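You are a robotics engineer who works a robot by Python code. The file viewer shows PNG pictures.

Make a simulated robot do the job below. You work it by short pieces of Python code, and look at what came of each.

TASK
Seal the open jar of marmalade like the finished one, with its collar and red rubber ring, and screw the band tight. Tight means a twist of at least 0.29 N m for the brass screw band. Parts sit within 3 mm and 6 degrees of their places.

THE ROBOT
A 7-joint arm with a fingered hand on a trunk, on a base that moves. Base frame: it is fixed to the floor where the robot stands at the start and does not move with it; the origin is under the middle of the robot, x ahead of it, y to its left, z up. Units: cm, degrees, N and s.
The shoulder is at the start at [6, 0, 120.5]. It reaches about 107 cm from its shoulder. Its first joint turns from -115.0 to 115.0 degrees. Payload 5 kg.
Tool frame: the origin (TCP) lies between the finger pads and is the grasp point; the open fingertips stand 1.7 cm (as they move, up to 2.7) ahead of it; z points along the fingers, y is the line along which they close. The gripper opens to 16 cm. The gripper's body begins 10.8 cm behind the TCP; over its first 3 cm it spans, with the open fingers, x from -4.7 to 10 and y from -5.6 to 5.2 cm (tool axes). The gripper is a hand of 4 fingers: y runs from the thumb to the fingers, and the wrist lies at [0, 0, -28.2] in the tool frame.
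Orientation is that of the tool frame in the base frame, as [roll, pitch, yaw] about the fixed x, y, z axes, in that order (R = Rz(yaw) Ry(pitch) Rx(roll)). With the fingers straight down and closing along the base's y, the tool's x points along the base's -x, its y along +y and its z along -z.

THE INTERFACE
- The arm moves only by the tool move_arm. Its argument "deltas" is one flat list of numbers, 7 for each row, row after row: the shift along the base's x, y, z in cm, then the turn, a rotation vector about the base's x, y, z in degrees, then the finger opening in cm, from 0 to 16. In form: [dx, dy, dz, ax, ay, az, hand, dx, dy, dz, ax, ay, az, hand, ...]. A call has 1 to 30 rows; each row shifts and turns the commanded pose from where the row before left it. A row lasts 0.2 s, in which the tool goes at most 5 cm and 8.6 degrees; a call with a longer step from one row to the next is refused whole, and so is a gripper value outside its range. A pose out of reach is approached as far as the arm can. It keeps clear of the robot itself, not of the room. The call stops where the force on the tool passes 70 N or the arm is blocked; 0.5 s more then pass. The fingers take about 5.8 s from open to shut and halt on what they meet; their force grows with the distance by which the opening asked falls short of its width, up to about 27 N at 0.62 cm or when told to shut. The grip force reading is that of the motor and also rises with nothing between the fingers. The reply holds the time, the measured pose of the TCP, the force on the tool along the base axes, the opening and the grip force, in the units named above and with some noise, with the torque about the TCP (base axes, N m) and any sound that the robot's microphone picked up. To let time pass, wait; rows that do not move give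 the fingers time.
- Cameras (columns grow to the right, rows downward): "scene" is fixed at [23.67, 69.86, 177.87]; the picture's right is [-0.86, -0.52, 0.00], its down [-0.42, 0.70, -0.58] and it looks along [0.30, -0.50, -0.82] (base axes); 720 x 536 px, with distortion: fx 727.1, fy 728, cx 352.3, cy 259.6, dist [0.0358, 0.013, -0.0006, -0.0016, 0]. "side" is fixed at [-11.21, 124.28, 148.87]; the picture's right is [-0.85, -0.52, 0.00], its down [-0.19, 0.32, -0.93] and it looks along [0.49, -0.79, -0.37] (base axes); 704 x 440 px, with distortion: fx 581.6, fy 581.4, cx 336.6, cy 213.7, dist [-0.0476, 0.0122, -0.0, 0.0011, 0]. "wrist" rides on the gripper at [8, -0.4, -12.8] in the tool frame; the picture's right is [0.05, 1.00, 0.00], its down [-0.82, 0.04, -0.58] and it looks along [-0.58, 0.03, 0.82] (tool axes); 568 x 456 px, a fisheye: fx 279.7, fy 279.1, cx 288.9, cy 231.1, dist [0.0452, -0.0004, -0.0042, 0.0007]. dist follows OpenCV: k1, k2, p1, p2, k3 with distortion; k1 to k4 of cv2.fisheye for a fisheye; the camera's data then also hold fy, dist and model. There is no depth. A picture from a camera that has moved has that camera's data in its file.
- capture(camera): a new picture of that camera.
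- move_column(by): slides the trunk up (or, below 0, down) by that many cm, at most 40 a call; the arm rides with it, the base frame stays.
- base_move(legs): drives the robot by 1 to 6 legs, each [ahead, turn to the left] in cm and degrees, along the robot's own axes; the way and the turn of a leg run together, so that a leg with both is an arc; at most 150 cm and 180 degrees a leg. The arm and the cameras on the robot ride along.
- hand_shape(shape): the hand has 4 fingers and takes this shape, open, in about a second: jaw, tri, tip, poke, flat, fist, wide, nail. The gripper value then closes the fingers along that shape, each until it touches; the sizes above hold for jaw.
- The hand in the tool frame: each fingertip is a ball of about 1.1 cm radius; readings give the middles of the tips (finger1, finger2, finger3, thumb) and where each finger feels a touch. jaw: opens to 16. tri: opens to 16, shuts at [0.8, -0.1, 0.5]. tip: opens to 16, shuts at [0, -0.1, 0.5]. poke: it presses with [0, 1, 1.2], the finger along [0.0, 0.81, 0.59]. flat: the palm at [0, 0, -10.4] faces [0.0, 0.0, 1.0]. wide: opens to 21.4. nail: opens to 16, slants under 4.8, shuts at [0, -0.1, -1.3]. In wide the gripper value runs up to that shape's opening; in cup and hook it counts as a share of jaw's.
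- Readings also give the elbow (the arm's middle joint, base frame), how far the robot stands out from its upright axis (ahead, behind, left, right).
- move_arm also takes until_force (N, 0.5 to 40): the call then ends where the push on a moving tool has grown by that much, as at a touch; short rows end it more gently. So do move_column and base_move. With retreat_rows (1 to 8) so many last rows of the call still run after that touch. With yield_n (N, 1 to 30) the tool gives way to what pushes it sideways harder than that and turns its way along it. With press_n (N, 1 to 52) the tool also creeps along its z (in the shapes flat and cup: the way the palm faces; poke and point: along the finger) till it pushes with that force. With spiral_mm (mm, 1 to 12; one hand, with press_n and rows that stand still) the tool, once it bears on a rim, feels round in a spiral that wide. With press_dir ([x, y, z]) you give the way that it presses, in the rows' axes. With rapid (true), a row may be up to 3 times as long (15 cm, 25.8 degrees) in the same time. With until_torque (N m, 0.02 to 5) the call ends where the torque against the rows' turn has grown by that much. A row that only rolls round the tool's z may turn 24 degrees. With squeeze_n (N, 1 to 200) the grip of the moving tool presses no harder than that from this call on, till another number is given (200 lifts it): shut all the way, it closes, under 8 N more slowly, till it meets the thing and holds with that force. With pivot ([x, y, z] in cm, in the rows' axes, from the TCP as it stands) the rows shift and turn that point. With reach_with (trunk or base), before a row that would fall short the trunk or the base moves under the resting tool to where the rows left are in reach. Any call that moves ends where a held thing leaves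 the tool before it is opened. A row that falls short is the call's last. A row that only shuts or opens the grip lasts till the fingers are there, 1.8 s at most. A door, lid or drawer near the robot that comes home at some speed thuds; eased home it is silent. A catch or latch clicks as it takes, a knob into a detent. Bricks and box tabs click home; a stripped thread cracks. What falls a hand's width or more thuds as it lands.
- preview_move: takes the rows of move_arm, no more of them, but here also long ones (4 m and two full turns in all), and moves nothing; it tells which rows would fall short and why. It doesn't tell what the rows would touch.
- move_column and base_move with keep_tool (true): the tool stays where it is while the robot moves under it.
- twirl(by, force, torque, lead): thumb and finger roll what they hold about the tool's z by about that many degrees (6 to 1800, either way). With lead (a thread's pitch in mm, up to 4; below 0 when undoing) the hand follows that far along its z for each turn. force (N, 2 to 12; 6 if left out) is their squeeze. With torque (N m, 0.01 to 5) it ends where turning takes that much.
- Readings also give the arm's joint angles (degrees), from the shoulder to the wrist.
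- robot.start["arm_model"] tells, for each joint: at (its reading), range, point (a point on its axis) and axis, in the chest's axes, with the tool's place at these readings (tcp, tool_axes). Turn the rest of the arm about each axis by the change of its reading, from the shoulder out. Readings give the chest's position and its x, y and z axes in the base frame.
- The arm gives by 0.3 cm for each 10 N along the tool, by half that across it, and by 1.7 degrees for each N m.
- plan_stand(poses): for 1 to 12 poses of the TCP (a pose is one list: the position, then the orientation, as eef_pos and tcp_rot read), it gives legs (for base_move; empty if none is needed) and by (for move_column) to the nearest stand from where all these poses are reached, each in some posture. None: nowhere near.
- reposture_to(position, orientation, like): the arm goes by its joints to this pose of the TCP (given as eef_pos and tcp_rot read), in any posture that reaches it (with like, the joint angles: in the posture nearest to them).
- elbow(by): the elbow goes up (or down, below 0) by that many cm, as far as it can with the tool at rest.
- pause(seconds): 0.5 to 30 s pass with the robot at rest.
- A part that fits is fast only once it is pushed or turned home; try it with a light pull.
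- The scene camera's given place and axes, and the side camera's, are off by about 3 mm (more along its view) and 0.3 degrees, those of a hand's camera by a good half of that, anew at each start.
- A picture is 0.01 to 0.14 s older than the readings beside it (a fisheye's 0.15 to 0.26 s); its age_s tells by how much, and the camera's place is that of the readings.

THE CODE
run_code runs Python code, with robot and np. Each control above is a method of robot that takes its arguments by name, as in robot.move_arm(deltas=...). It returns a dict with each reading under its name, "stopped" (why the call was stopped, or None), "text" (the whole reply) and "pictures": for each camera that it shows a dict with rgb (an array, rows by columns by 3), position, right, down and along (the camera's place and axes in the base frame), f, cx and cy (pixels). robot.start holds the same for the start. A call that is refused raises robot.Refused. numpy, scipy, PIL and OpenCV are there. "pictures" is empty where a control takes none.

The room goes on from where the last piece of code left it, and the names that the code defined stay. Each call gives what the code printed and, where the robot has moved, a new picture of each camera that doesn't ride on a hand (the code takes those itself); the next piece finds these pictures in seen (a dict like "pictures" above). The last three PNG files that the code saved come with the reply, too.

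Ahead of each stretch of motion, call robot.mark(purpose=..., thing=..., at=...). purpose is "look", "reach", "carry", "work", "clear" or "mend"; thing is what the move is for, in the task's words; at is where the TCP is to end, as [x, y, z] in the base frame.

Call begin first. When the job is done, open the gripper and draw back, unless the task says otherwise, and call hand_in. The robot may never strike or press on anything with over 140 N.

Request:
begin()

```text
The code runs in /workdir/runs/start0.
clock: 0.0
eef_pos: [52.58, 14.04, 116.06]
tcp_rot: [180.0, 0.0, 180.0]
contact_force: [0.1, 0.2, 0.1]
ft_torque: [-0.01, -0.03, 0.01]
finger_gap: 16.0
grip_force: 0.1
shape: jaw
fingertips: [[2.97, 9.05, 0.7], [-0.02, 8.98, 0.7], [-2.88, 9.0, 0.72], [-0.09, -9.12, 0.34]]
joint angles: [0.2, 12.0, 19.3, 104.1, -25.8, 76.2, -90.8]
elbow: [17.61, 1.23, 157.72]
trunk travel left (down, up): [-81.4, 17.6]
robot x, y, heading: [0.5, -0.31, 0.1]
stands out: [58.0, 30.2, 34.5, 34.5]
chest position: [0.02, 0.1, 120.67]
chest axes: [[1.0, 0.0, 0.0], [0.0, 1.0, -0.0001], [0.0, 0.0001, 1.0]]
at 0 s; pictures: scene, side
```

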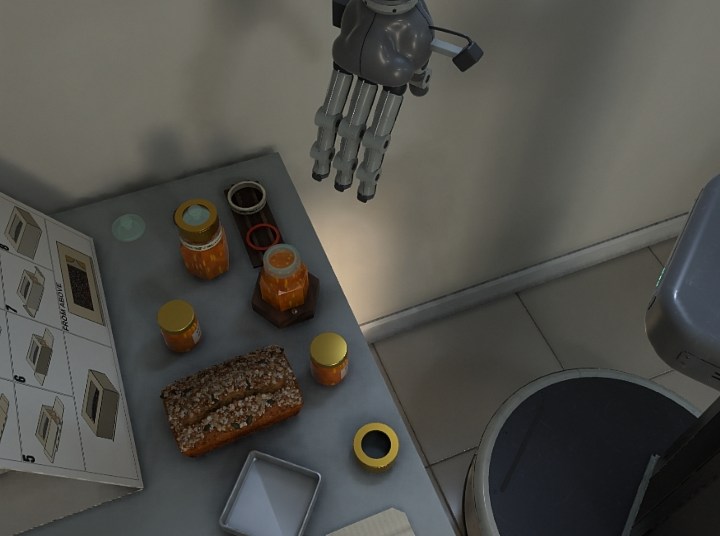

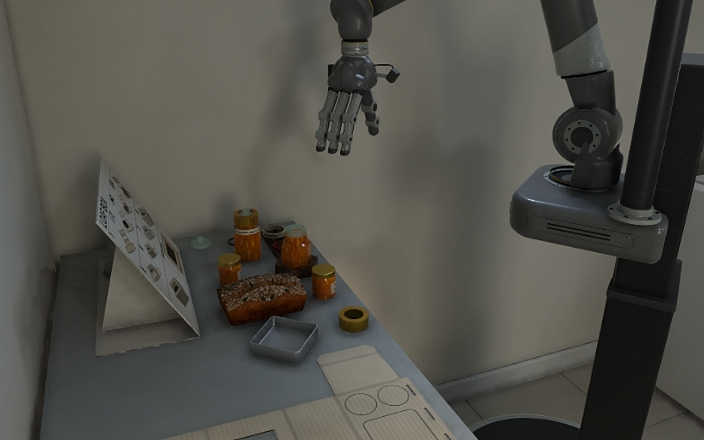

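```python
from PIL import Image
import cv2
print(robot.start.keys())
print(robot.start['arm_model'])
P={}
for c in ['scene','side','wrist']:
    r=robot.capture(camera=c)
    P[c]=r['pictures'][c]
    print(c,{k:v for k,v in P[c].items() if k!='rgb'})
def crop(p,box,s,name):
    im=Image.fromarray(p['rgb'] if isinstance(p,dict) else p).crop(box)
    im=im.resize((int(im.width*s),int(im.height*s)),Image.BICUBIC); im.save(name)
crop(P['scene'],(90,150,370,400),4,'a.png')
crop(P['side'],(170,180,390,350),5,'b.png')
crop(P['wrist'],(0,0,568,456),2,'c.png')
```

```text
dict_keys(['stopped', 'text', 'clock', 'eef_pos', 'tcp_rot', 'contact_force', 'ft_torque', 'finger_gap', 'grip_force', 'shape', 'fingertips', 'joint angles', 'elbow', 'trunk travel left (down, up)', 'robot x, y, heading', 'stands out', 'chest position', 'chest axes', 'pictures', 'arm_model'])
{'at': [0.19, 12.02, 19.3, 104.12, -25.79, 76.2, -90.81], 'range': [[-112.0, 112.0], [-18.0, 155.0], [-147.0, 147.0], [2.0, 147.0], [-164.0, 164.0], [-164.0, 164.0], [-172.0, 172.0]], 'point': [[6.0, -0.01, -9.99], [5.99, -0.01, 0.01], [8.41, -0.02, 11.36], [17.7, 1.25, 37.07], [30.03, 5.56, 35.24], [52.63, 14.06, 23.77], [52.63, 14.06, 16.77]], 'axis': [[0.0, 0.0001, -1.0], [0.0033, 1.0, 0.0001], [0.2081, -0.0008, 0.9781], [-0.3202, 0.9448, 0.0689], [0.8455, 0.3179, -0.429], [0.0123, 0.8659, -0.5001], [0.0, 0.0, -1.0]], 'slides': [False, False, False, False, False, False, False], 'tcp': [52.63, 14.06, -4.41], 'tool_axes': [[-1.0, 0.0001, 0.0], [0.0001, 1.0, 0.0], [0.0, 0.0, -1.0]]}
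scene {'position': array([ 23.67,  69.86, 177.87]), 'right': array([-0.8561, -0.5168,  0.    ]), 'down': array([-0.4216,  0.6983, -0.5785]), 'along': array([ 0.299 , -0.4953, -0.8157]), 'f': 727.1, 'cx': 352.3, 'cy': 259.6, 'fy': 728.0, 'dist': array([ 0.0358,  0.013 , -0.0006, -0.0016,  0.    ]), 'model': 'radial', 'age_s': 0.089}
side {'position': array([-11.21, 124.28, 148.87]), 'right': array([-0.8521, -0.5234,  0.    ]), 'down': array([-0.1948,  0.3172, -0.9281]), 'along': array([ 0.4858, -0.7908, -0.3722]), 'f': 581.6, 'cx': 336.6, 'cy': 213.7, 'fy': 581.4, 'dist': array([-0.0476,  0.0122, -0.    ,  0.0011,  0.    ]), 'model': 'radial', 'age_s': 0.104}
wrist {'position': array([ 44.58,  13.57, 128.94]), 'right': array([-5.140e-02,  9.987e-01, -3.000e-04]), 'down': array([0.8159, 0.0422, 0.5766]), 'along': array([ 0.5759,  0.0294, -0.817 ]), 'f': 279.7, 'cx': 288.9, 'cy': 231.1, 'fy': 279.1, 'dist': array([ 0.0452, -0.0004, -0.0042,  0.0007]), 'model': 'fisheye', 'age_s': 0.168}
at 0 s; pictures: a.png, b.png, c.png
```

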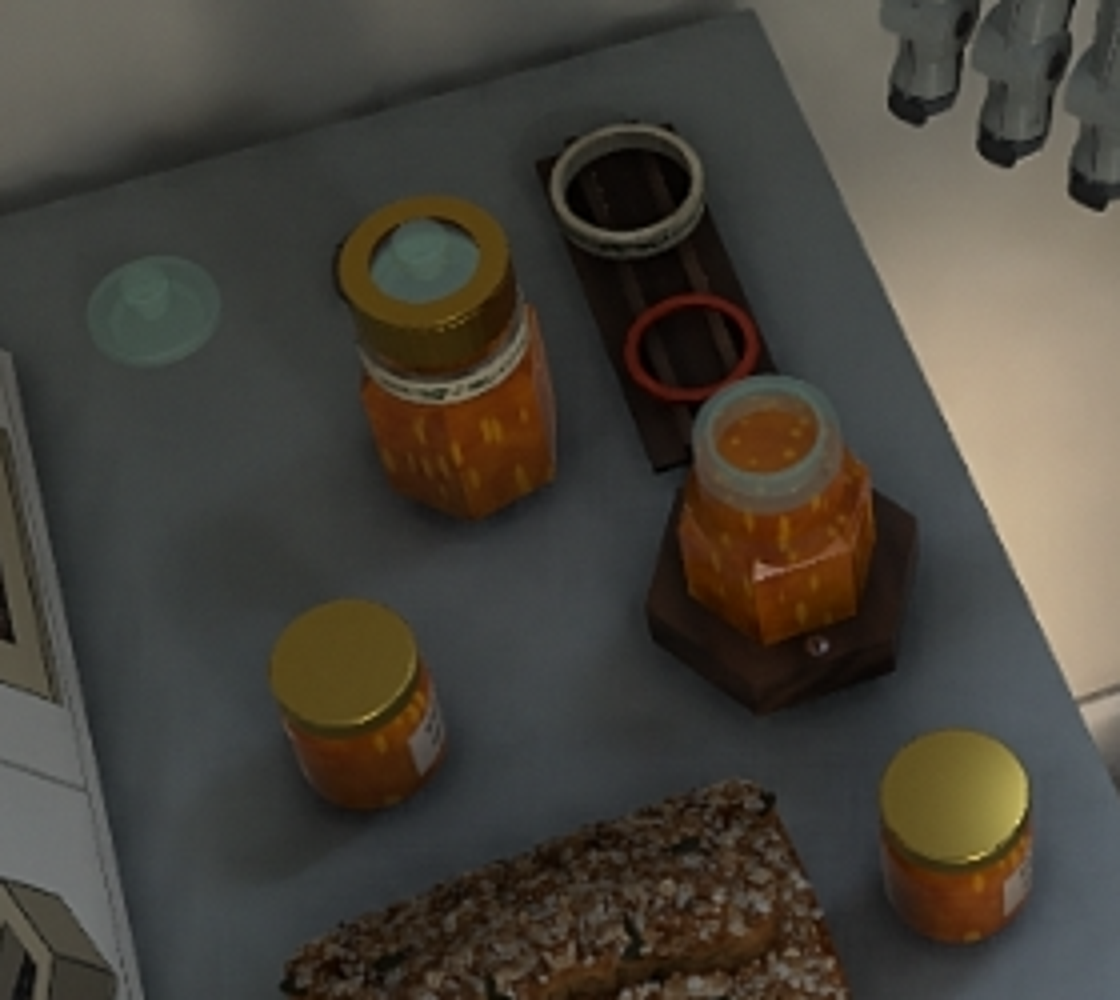

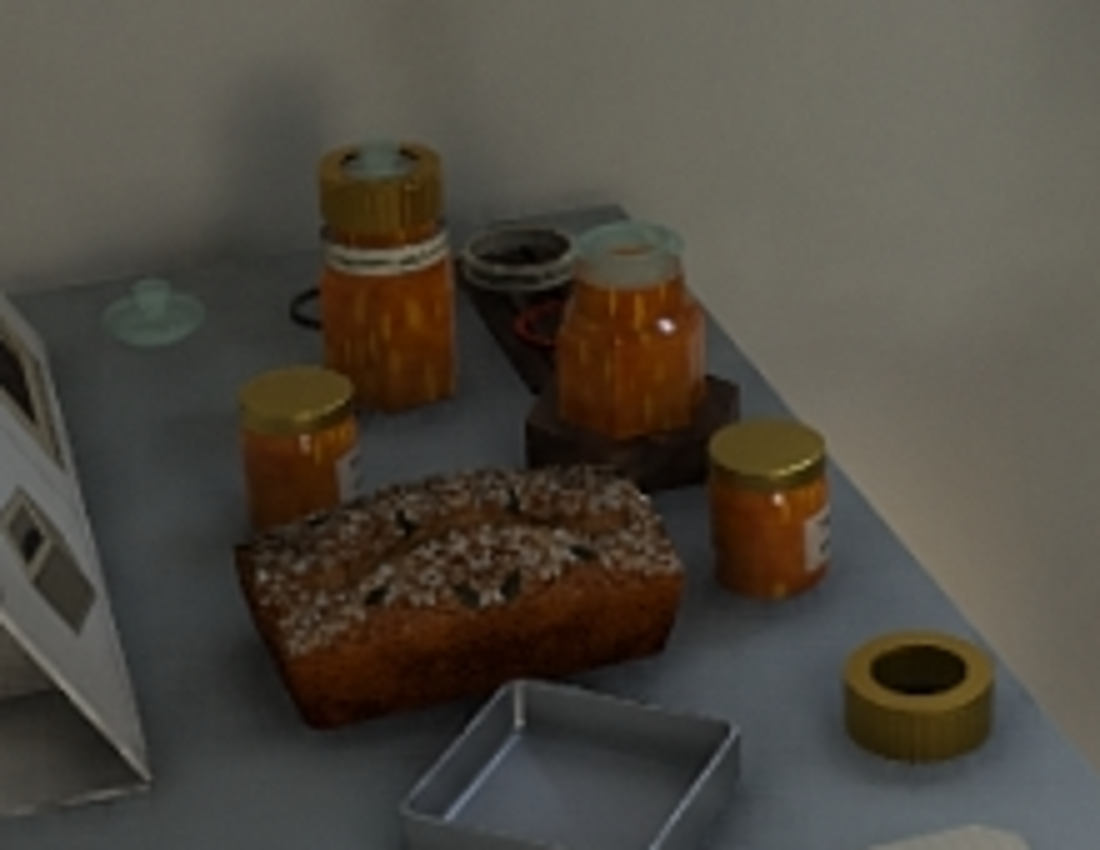

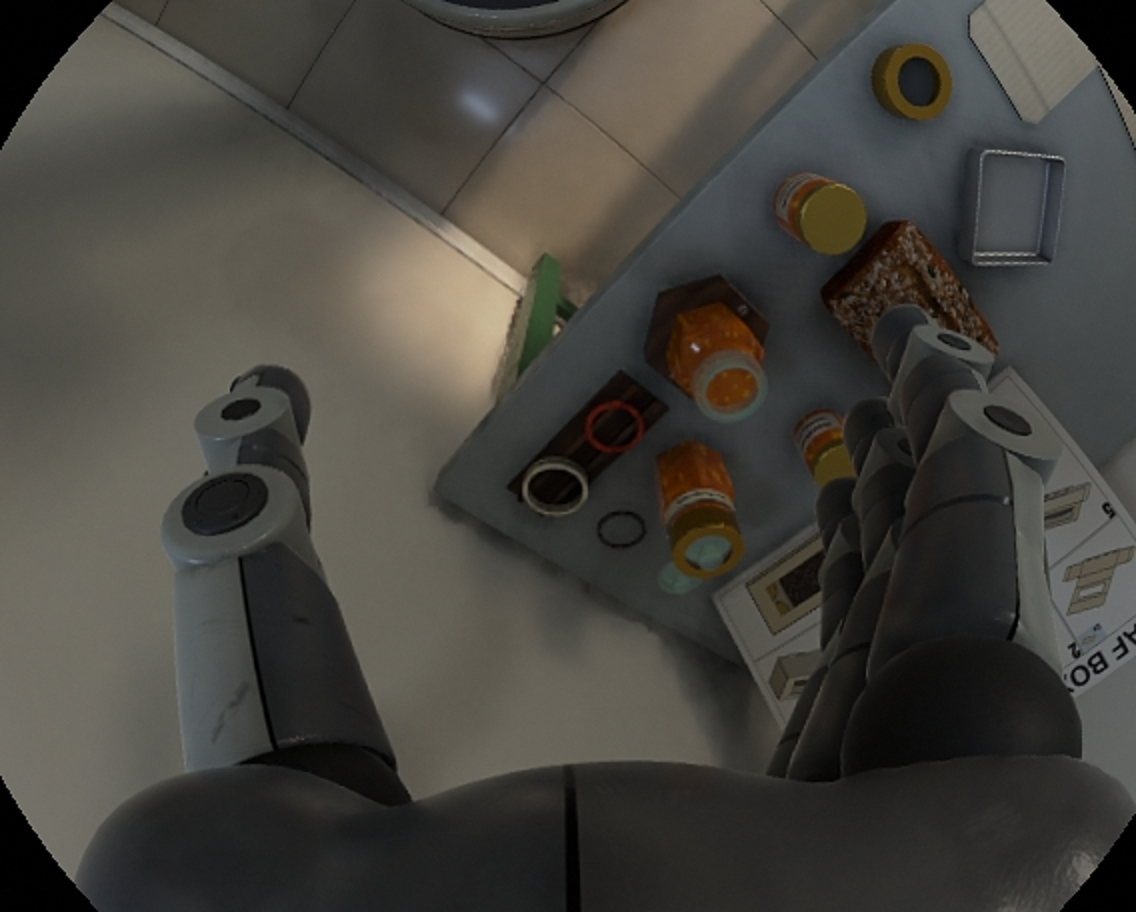

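```python
def avg(c,n=8):
    ps=[robot.capture(camera=c)['pictures'][c] for i in range(n)]
    p=dict(ps[-1]); p['f32']=np.mean([q['rgb'].astype(np.float32) for q in ps],0); p['rgb']=np.clip(p['f32']+.5,0,255).astype(np.uint8)
    for k in ['position','right','down','along']:
        p[k]=np.mean([q[k] for q in ps],0)
    return p
def Rm(p): return np.array([p['right'],p['down'],p['along']])
def Km(p): return np.array([[p['f'],0,p['cx']],[0,p['fy'],p['cy']],[0,0,1.]])
def proj(p,X):
    X=np.atleast_2d(np.array(X,float)); Y=(X-p['position'])@Rm(p).T
    if p['model']=='fisheye':
        u,_=cv2.fisheye.projectPoints(Y.reshape(-1,1,3),np.zeros(3),np.zeros(3),Km(p),np.array(p['dist'],float))
    else:
        u,_=cv2.projectPoints(Y.reshape(-1,1,3),np.zeros(3),np.zeros(3),Km(p),np.array(p['dist'],float))
    return u.reshape(-1,2)
def ray(p,uv):
    uv=np.array(uv,float).reshape(-1,1,2)
    if p['model']=='fisheye': n=cv2.fisheye.undistortPoints(uv,Km(p),np.array(p['dist'],float))
    else: n=cv2.undistortPoints(uv,Km(p),np.array(p['dist'],float))
    n=n.reshape(-1,2); d=np.c_[n,np.ones(len(n))]@Rm(p)
    return d/np.linalg.norm(d,axis=1,keepdims=True)
def onz(p,uv,z):
    d=ray(p,uv); t=(z-p['position'][2])/d[:,2]; return p['position']+d*t[:,None]
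def tri(obs):
    A=np.zeros((3,3));b=np.zeros(3)
    for p,uv in obs:
        d=ray(p,uv)[0];M=np.eye(3)-np.outer(d,d);A+=M;b+=M@p['position']
    X=np.linalg.solve(A,b)
    return X.round(2),[np.round(proj(p,X)[0]-uv,1) for p,uv in obs]
def view(p,box,s,name,gam=0.7,curves=(),pts=(),grid=10):
    a=p['f32'] if 'f32' in p else p['rgb'].astype(np.float32)
    x0,y0,x1,y1=box
    a=a[y0:y1,x0:x1]
    a=cv2.resize(a,None,fx=s,fy=s,interpolation=cv2.INTER_CUBIC)
    a=np.clip(a/255,0,1)**gam
    a=np.ascontiguousarray((np.clip(a/np.percentile(a,99.8),0,1)*255).astype(np.uint8))
    T=lambda u:(np.array(u)-[x0,y0]+.5)*s-.5
    if grid:
        for x in range((x0//grid+1)*grid,x1,grid):
            X=int(round(T([x,0])[0])); cv2.line(a,(X,0),(X,6),(255,255,0),1); cv2.putText(a,str(x),(X-12,18),0,0.38,(255,255,0),1)
        for y in range((y0//grid+1)*grid,y1,grid):
            Y=int(round(T([0,y])[1])); cv2.line(a,(0,Y),(6,Y),(255,255,0),1); cv2.putText(a,str(y),(8,Y+4),0,0.38,(255,255,0),1)
    cols=[(0,255,0),(255,0,255),(0,255,255),(255,255,0),(255,255,255),(80,120,255)]
    for i,c in enumerate(curves):
        for u in T(proj(p,c)):
            cv2.circle(a,(int(round(u[0]*16)),int(round(u[1]*16))),14,cols[i%6],-1,cv2.LINE_AA,4)
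    for u in pts:
        u=T(u); cv2.circle(a,(int(round(u[0]*16)),int(round(u[1]*16))),20,(255,0,0),-1,cv2.LINE_AA,4)
    if name: Image.fromarray(a).save(name)
    return a
def circ(c,r,n=60):
    t=np.linspace(0,2*np.pi,n,endpoint=False); return np.c_[c[0]+r*np.cos(t),c[1]+r*np.sin(t),np.full(n,c[2])]
S0=avg('scene',12);D0=avg('side',12);W0=avg('wrist',12)
view(S0,(165,170,330,335),7,'a.png')
view(D0,(185,200,325,290),8,'b.png')
view(W0,(245,130,405,305),6,'c.png')
print(robot.capture(camera='wrist')['text'])
```

```text
taken
at 0 s; pictures: a.png, b.png, c.png
```

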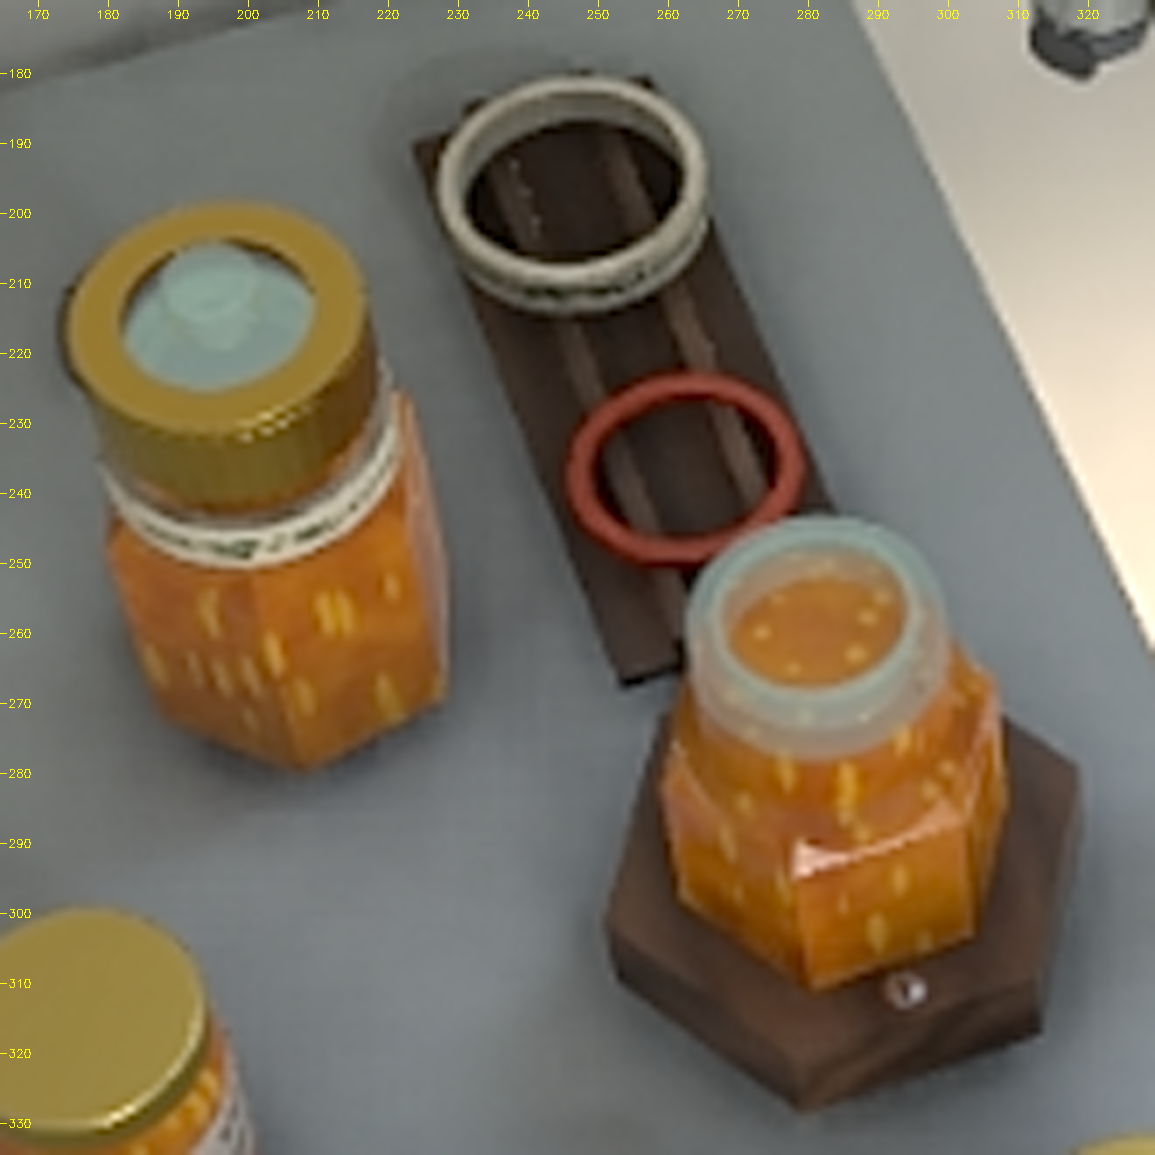

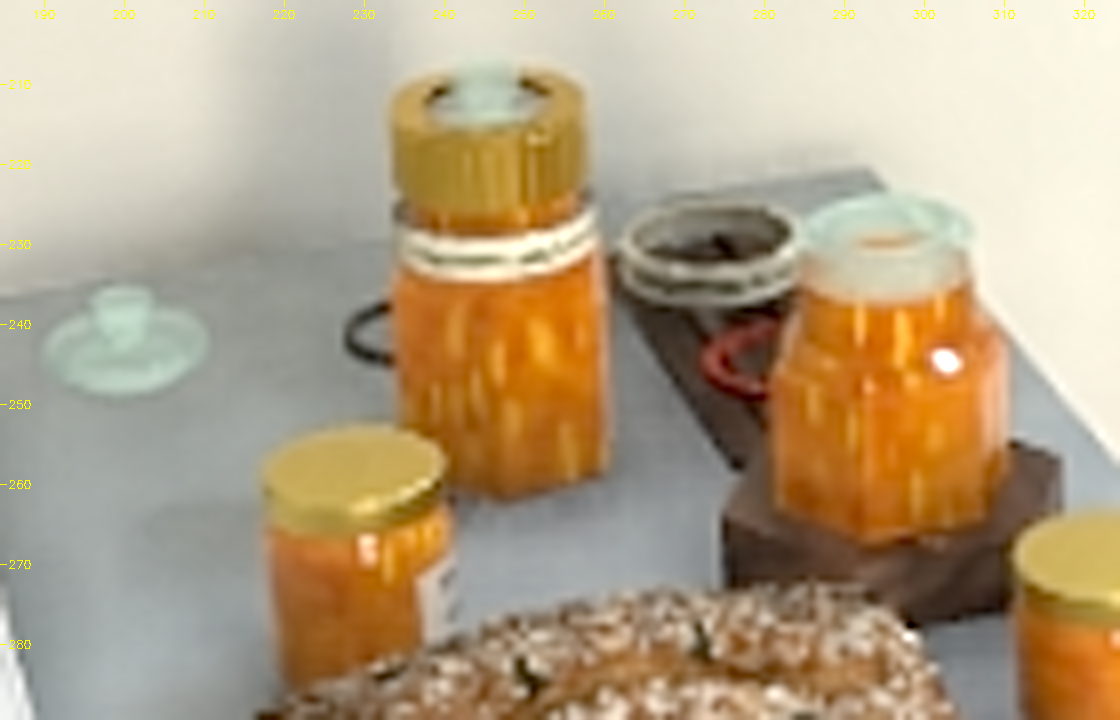

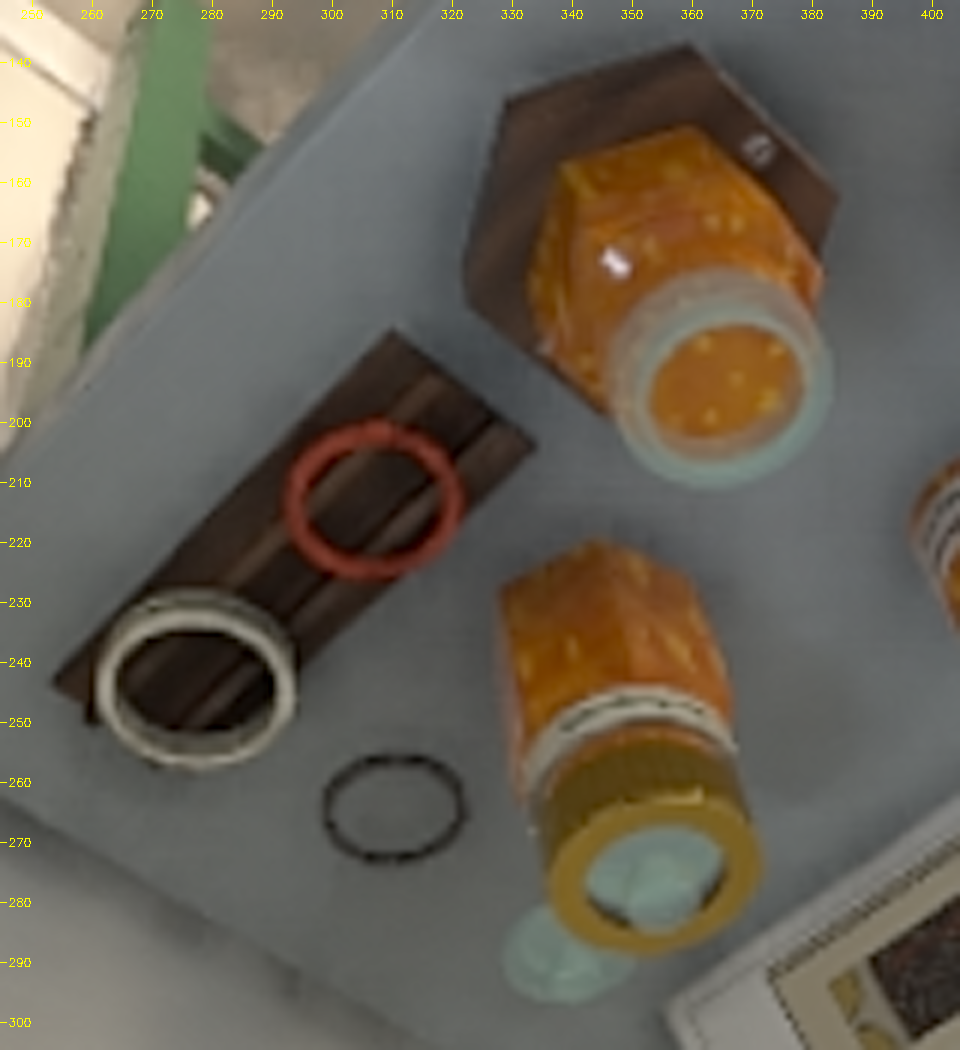

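```python
def px(box,s,u): return np.array(box[:2])+(np.array(u)+.5)/s-.5
A=lambda *u:px((165,170),7,u); B=lambda *u:px((185,200),8,u); C=lambda *u:px((245,130),6,u)
print('screw',tri([(S0,A(907,990)),(W0,C(759,150))]))
print('collar top',tri([(S0,A(573,181)),(W0,C(196,690)),(D0,B(710,238))]))
print('red',tri([(S0,A(686,467)),(W0,C(374,500))]))
print('jar top',tri([(S0,A(815,615)),(W0,C(724,396)),(D0,B(886,228))]))
print('fin top',tri([(S0,A(217,316)),(W0,C(655,877)),(D0,B(488,102))]))
print('rack corner',tri([(S0,A(620,685)),(W0,C(537,445))]))
print('table corner',tri([(S0,(277.5,152)),(W0,(216.5,245)),(D0,B(868,168))]))
print('lid',tri([(S0,(128,227)),(D0,B(127,350))]))
print('band',tri([(S0,(376,443.5)),(D0,(353.5,314)),(W0,(458.5,41))]))
print('holder corner',tri([(S0,A(1040,985)),(W0,C(692,70))]))
view(S0,(100,200,160,250),14,'a.png')
view(S0,(345,412,410,482),12,'b.png')
view(W0,(425,10,490,70),12,'c.png')
```

```text
screw (array([58.72, 27.3 , 87.71]), [array([2.7, 1.7]), array([-0. ,  2.9])])
collar top (array([77.22, 13.03, 87.8 ]), [array([3.9, 1.2]), array([-0.1,  1.9]), array([-1.5,  0.1])])
red (array([70.96, 18.06, 86.54]), [array([2.4, 2.4]), array([-0.4,  2.9])])
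jar top (array([61.61, 24.79, 96.06]), [array([4.7, 1.2]), array([-0.2,  1.8]), array([-2.1, -0.2])])
fin top (array([75.56, 25.6 , 97.28]), [array([4.4, 1.3]), array([-0.2,  1.9]), array([-1.8,  0.1])])
rack corner (array([69.44, 22.99, 85.28]), [array([2.3, 2.1]), array([-0.3,  2.6])])
table corner (array([79.85,  0.66, 85.37]), [array([3.8, 1. ]), array([-0.1,  1.4]), array([-1.7,  0.1])])
lid (array([90.61, 26.86, 86.07]), [array([3.6, 0.2]), array([-2.2, -0.4])])
band (array([38.43, 38.12, 87.69]), [array([5.5, 1.2]), array([-2.7, -0.5]), array([-0.3,  1.3])])
holder corner (array([56.85, 25.35, 86.88]), [array([2.2, 1.2]), array([0.1, 2.3])])
at 0 s; pictures: a.png, b.png, c.png
```

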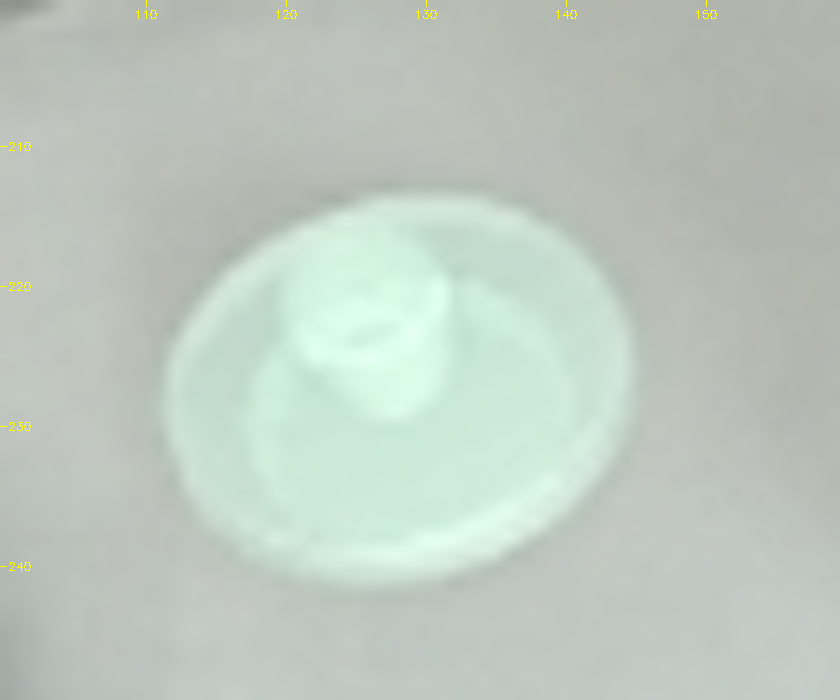

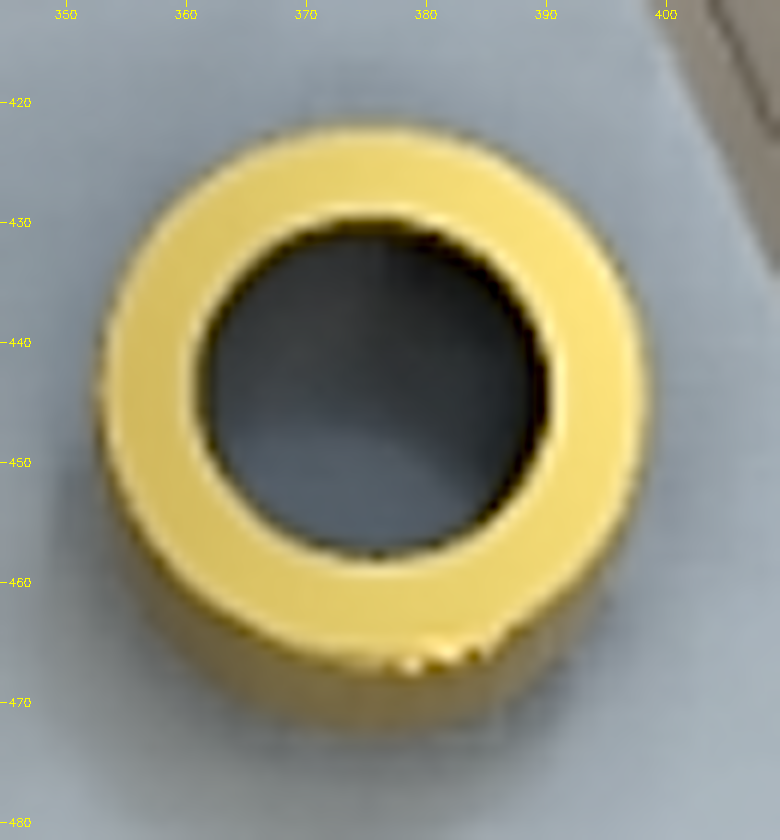

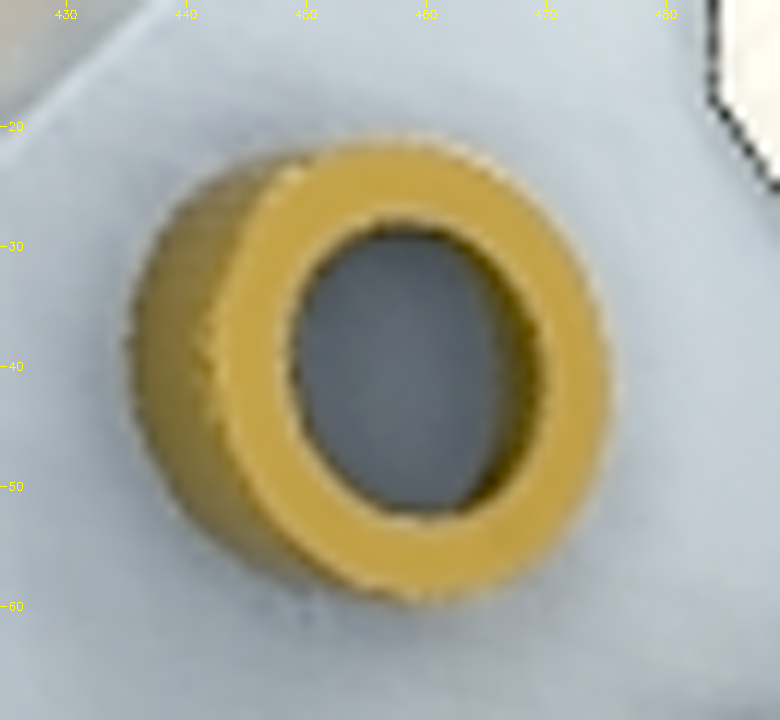

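```python
from scipy.spatial.transform import Rotation as Ro
print('table wall edge',onz(S0,[(277.5,152),(55,213)],85).round(1))
print('table front edge',onz(S0,[(277.5,152),(458,535)],85).round(1))
print('wall base',onz(S0,[(372,344),(685,233)],0).round(1))
print('poster',tri([(S0,(93,238)),(W0,(356.5,297.5))]),tri([(S0,(143,488)),(D0,(200,335))]))
print('poster top',onz(D0,[(101,157),(96,220)],105).round(1),onz(D0,[(101,157),(96,220)],110).round(1))
print('small jars',tri([(S0,(176,316)),(D0,(229,258))]),tri([(S0,(329,349)),(D0,(323.5,269))]))
poses=[[77.2,13,87.8,180,0,141],[71,18,87,180,0,141],[90.6,26.9,88,180,0,141],[90.6,26.9,103,180,0,141],[61.6,24.8,93,180,0,141],[38.4,38.1,87,180,0,200]]
r=robot.plan_stand(poses=poses);print(r)
view(W0,(190,0,568,400),3,'a.png',grid=50)
view(S0,(0,100,720,536),1.7,'b.png',grid=50)
view(D0,(0,100,704,440),1.7,'c.png',grid=50)
```

```text
table wall edge [[ 80.8   0.5  85. ]
 [103.9  30.5  85. ]]
table front edge [[80.8  0.5 85. ]
 [25.1 42.2 85. ]]
wall base [[ 69.4 -16.5   0. ]
 [  6.8 -99.3   0. ]]
poster (array([93.7 , 31.92, 86.13]), [array([1.6, 2.7]), array([-0.6,  1.9])]) (array([61.36, 57.51, 85.69]), [array([ 4.4, -0.2]), array([-2.8, -0.4])])
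poster top [[122.1  29.3 105. ]
 [ 85.1  59.  105. ]] [[106.9  40.1 110. ]
 [ 74.1  66.5 110. ]]
small jars (array([70.67, 37.86, 91.58]), [array([3.9, 0. ]), array([-2.4, -0.4])]) (array([49.92, 31.26, 91.48]), [array([ 4.4, -0.1]), array([-2.8, -0.1])])
{'stopped': None, 'text': 'legs: [[30.0, 0.0]]\nby: 0.0', 'legs': [[30.0, 0.0]], 'by': 0.0, 'pictures': {}}
at 0 s; pictures: scene, side, a.png, b.png, c.png
```

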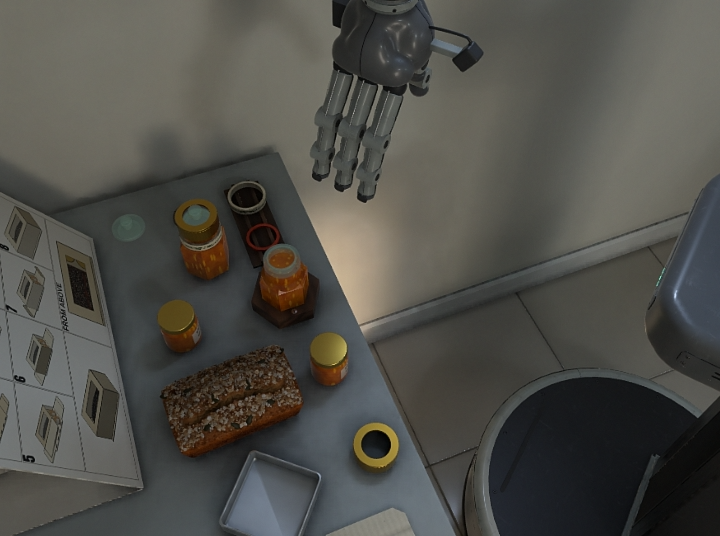

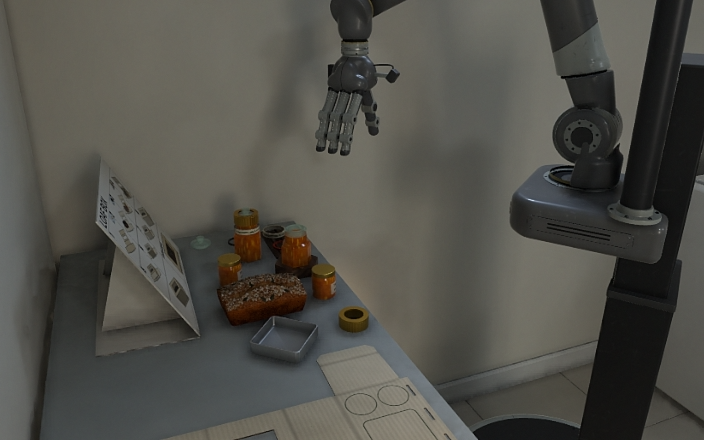

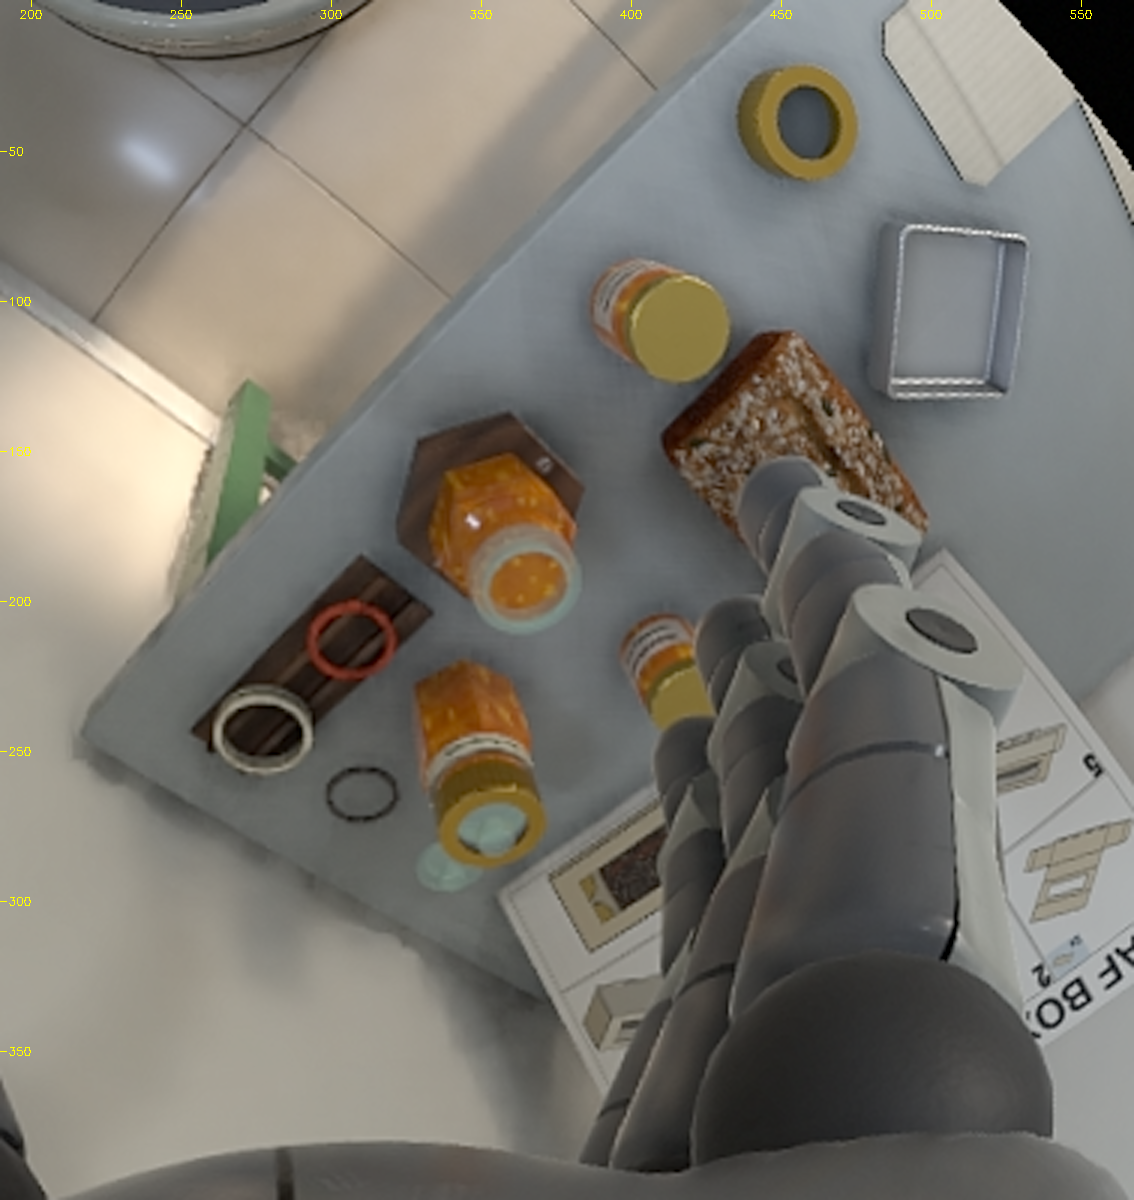

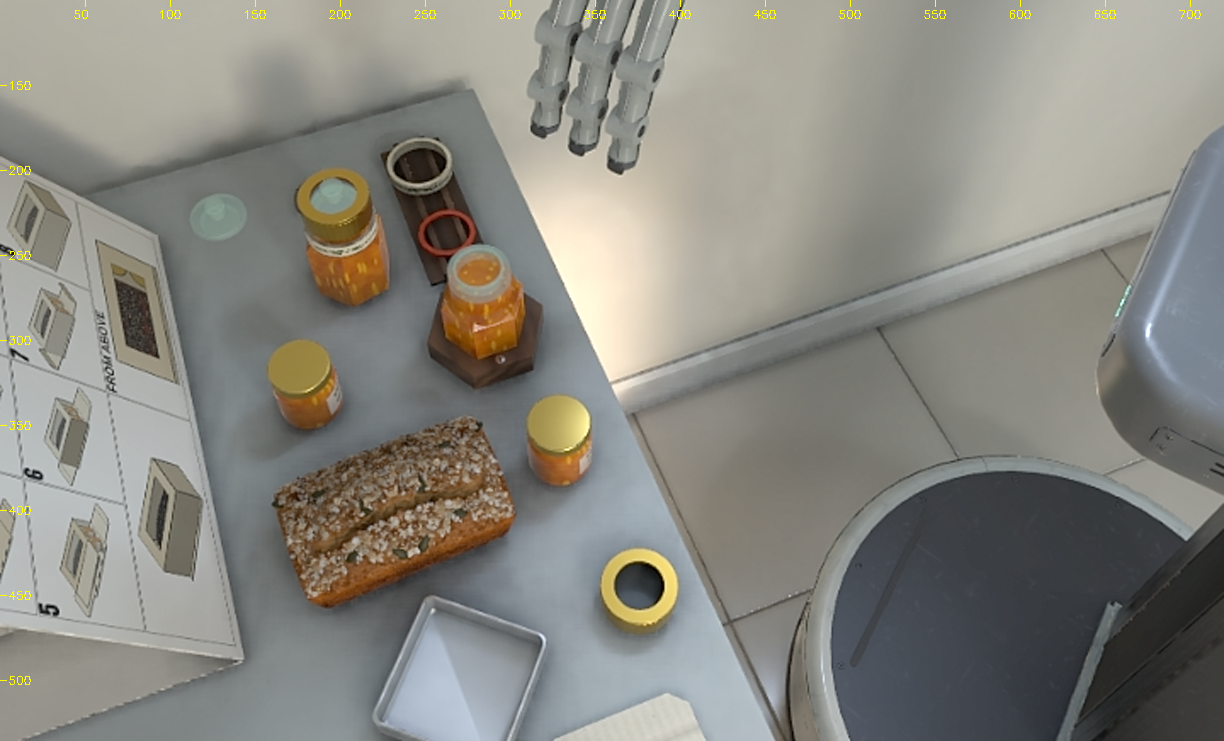

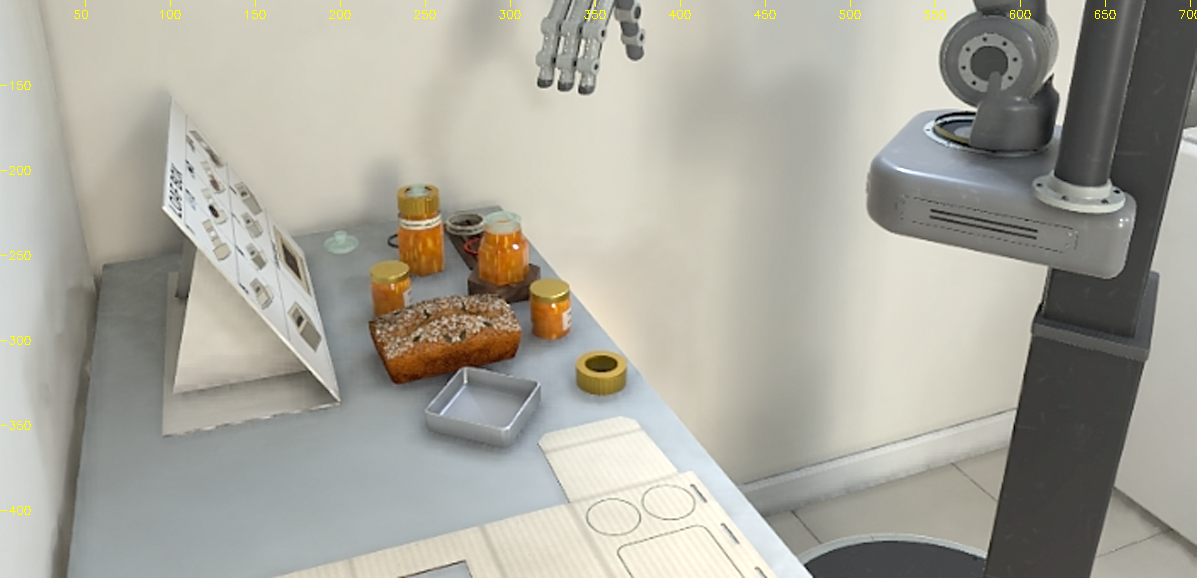

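```python
p0=np.array([52.58,14.04,116.06])
for d in (15,18,20):
    T=[np.array(t)-[d,0,0] for t in ([90.6,26.9,103],[90.6,26.9,87.5],[61.6,24.8,103],[38.4,38.1,100],[38.4,38.1,87])]
    rows=[];q=p0
    for i,t in enumerate(T):
        rows+=list(t-q)+[0,0,[0,0,0,80,0][i],16];q=t
    print(d,robot.preview_move(deltas=[float(x) for x in rows])['text'])
print(onz(W0,[(255,19),(215,12),(300,7)],25).round(1),onz(W0,[(272,127),(250,200),(290,153)],0).round(1))
```

```text
15 every row is in reach
fingertips at the last pose, as now bent (base frame): [[14.1, 36.7, 86.3], [14.6, 39.7, 86.3], [15.1, 42.7, 86.3], [32.5, 36.5, 86.6]]
18 every row is in reach
fingertips at the last pose, as now bent (base frame): [[11.1, 36.7, 86.3], [11.6, 39.7, 86.3], [12.1, 42.7, 86.3], [29.5, 36.5, 86.6]]
20 every row is in reach
fingertips at the last pose, as now bent (base frame): [[9.1, 36.7, 86.3], [9.6, 39.7, 86.3], [10.1, 42.7, 86.3], [27.5, 36.5, 86.6]]
[[ 31.6   1.5  25. ]
 [ 28.7 -12.2  25. ]
 [ 26.8  16.3  25. ]] [[ 77.    7.4   0. ]
 [116.4  -3.3   0. ]
 [ 89.5  16.4   0. ]]
at 0 s; pictures: scene, side
```

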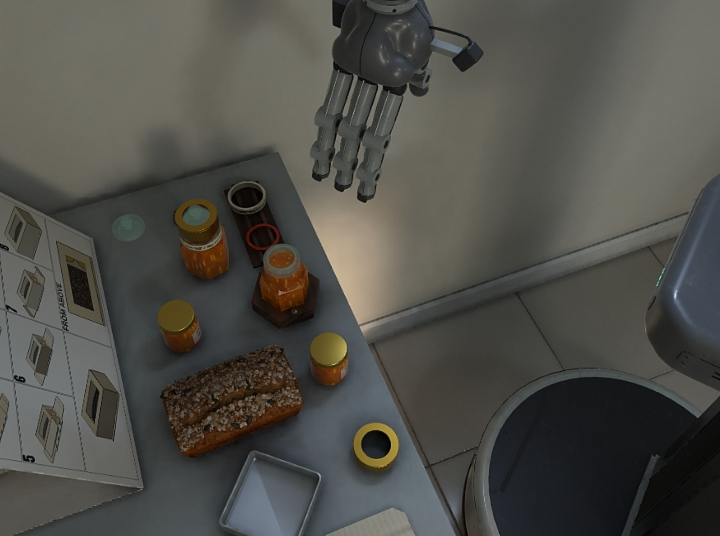

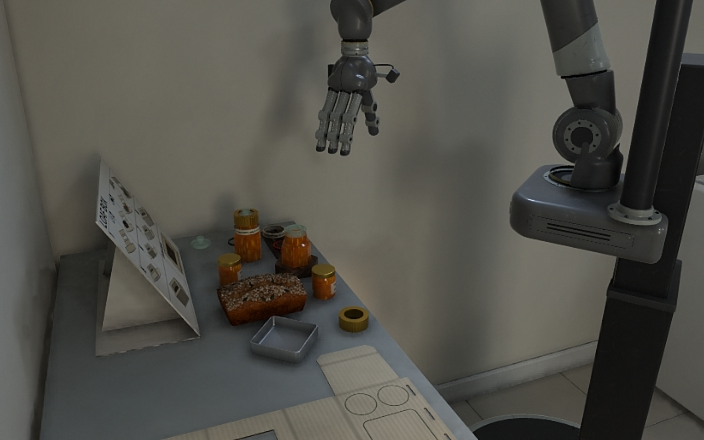

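```python
robot.mark(purpose='reach',thing='collar',at=[77.2,13.0,87.9])
r=robot.base_move(legs=[[17,0]]);print(r['text'])
W1=avg('wrist',8)
print(W1['position'])
view(W1,(200,30,440,250),5,'a.png',grid=20)
```

```text
clock: 1.3
eef_pos: [69.5, 14.03, 115.89]
tcp_rot: [-180.0, -0.3, 179.9]
contact_force: [1.2, -0.4, -0.3]
ft_torque: [0.0, 0.11, 0.0]
finger_gap: 16.0
grip_force: 0.0
shape: jaw
fingertips: [[2.97, 9.05, 0.7], [-0.02, 8.98, 0.7], [-2.88, 9.0, 0.72], [-0.09, -9.12, 0.34]]
joint angles: [0.2, 12.1, 19.3, 104.0, -25.8, 76.4, -90.9]
elbow: [34.5, 1.09, 157.68]
trunk travel left (down, up): [-81.4, 17.6]
robot x, y, heading: [16.63, 0.29, -0.0]
stands out: [58.4, 30.2, 34.5, 34.5]
chest position: [17.0, -0.0, 120.55]
chest axes: [[1.0, 0.0, -0.0022], [0.0, 1.0, -0.0001], [0.0022, 0.0001, 1.0]]
[ 61.71  13.45 128.79]
at 1 s; pictures: scene, side, a.png
```

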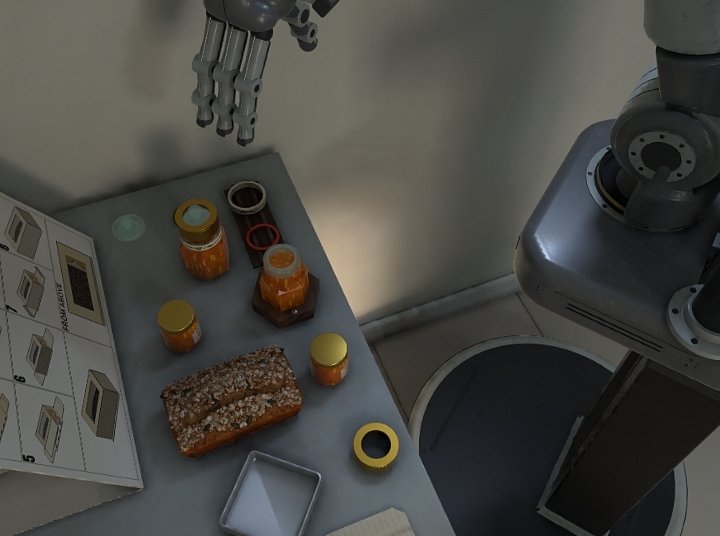

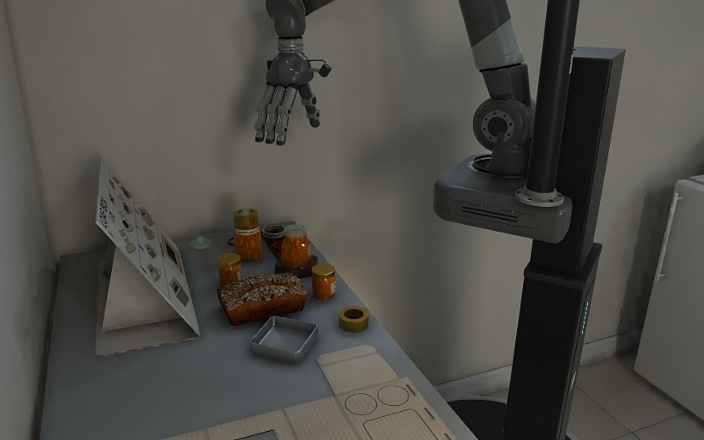

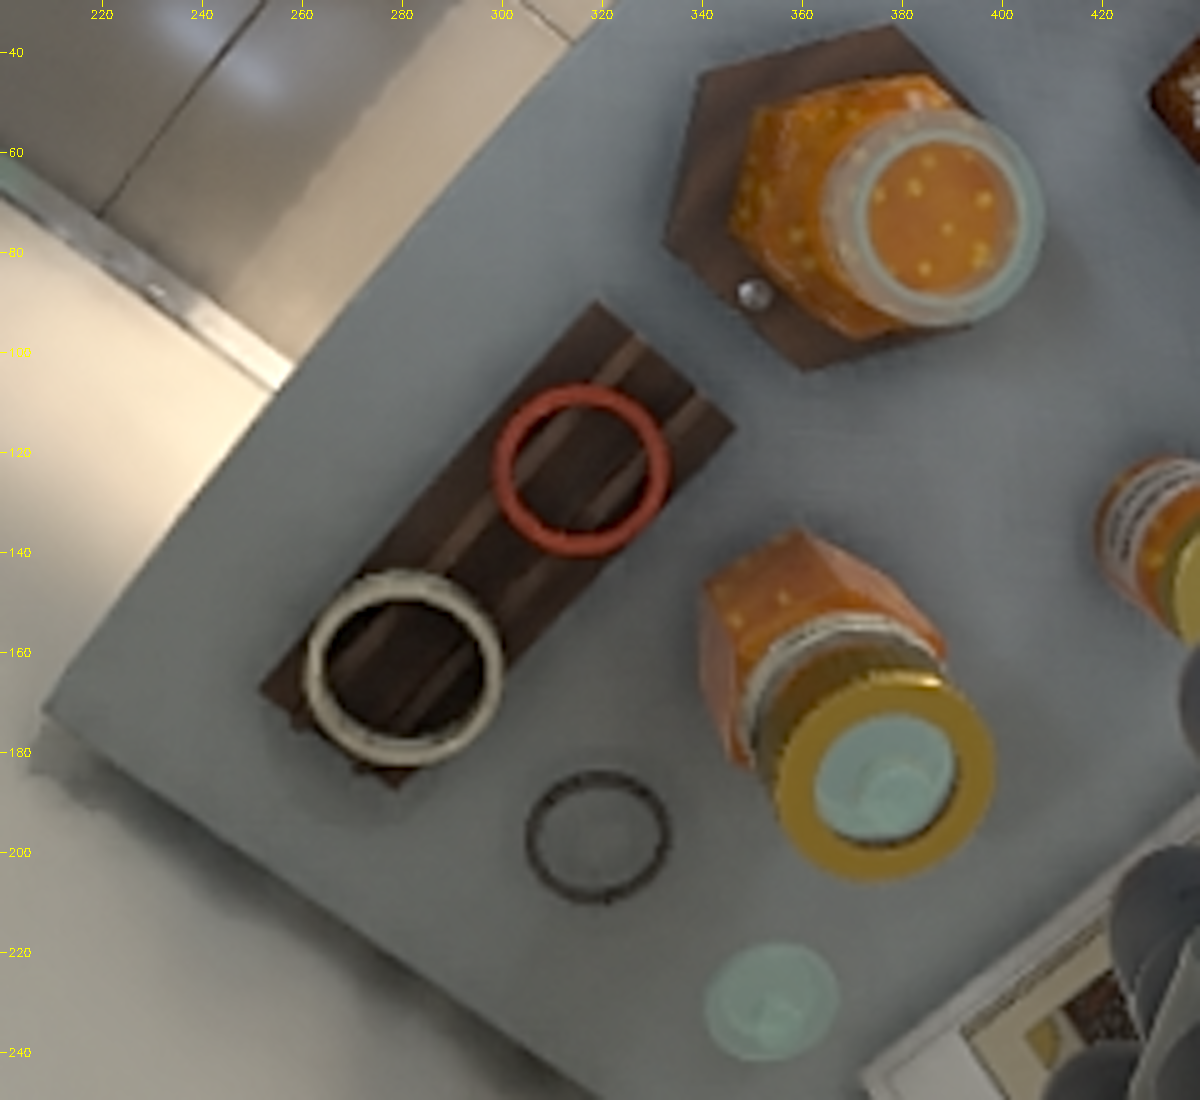

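```python
W1=avg('wrist',8);print(W1['position'],W1['along'])
st={'p':np.array([69.58,14.03,116.06]),'yaw':180.,'g':16.}
def short(r,tips=True):
    for l in r['text'].split('\n'):
        if not l.startswith(('elbow','trunk','robot x','stands','chest','shape')): print(l)
def rows_to(wps,ease=True):
    # wps: list of (pos, yaw, gap, nrows)
    rows=[];p=st['p'].copy();y=st['yaw'];g=st['g']
    for (P_,Y,G,n) in wps:
        P_=np.array(P_,float)
        t=np.linspace(0,1,n+1); s=(0.5*t+0.5*(3*t**2-2*t**3)) if ease else t
        for i in range(n):
            d=(P_-p)*(s[i+1]-s[i]); rows.append([*d,0,0,(Y-y)*(s[i+1]-s[i]),g+(G-g)*t[i+1]])
        p,y,g=P_,Y,G
    return np.array(rows),p,y,g
def go(wps,ease=True,**kw):
    rows,p,y,g=rows_to(wps,ease)
    r=robot.move_arm(deltas=[float(x) for x in rows.ravel()],**kw)
    st.update(p=p,yaw=y,g=g); short(r); return r
r=go([([77.1,13.1,100.5],135,8.5,13)])
W2=avg('wrist',8)
view(W2,(0,0,568,456),2.2,'a.png',grid=20)
```

```text
[ 61.71  13.45 128.79] [ 0.5729  0.0297 -0.8191]
clock: 4.4
eef_pos: [76.91, 13.07, 100.59]
tcp_rot: [-179.8, -0.3, 134.8]
contact_force: [-0.2, -0.1, 0.2]
ft_torque: [0.0, 0.01, 0.01]
finger_gap: 8.81
grip_force: 6.0
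fingertips: [[3.01, 5.42, 0.6], [-0.01, 5.46, 0.67], [-3.02, 5.41, 0.48], [0.02, -5.68, 0.43]]
joint angles: [-6.4, 31.6, 9.2, 99.5, -21.7, 58.0, -42.0]
joints allow a turn about the tool's z of: [320.0, -150.0]
at 4 s; pictures: scene, side, a.png
```

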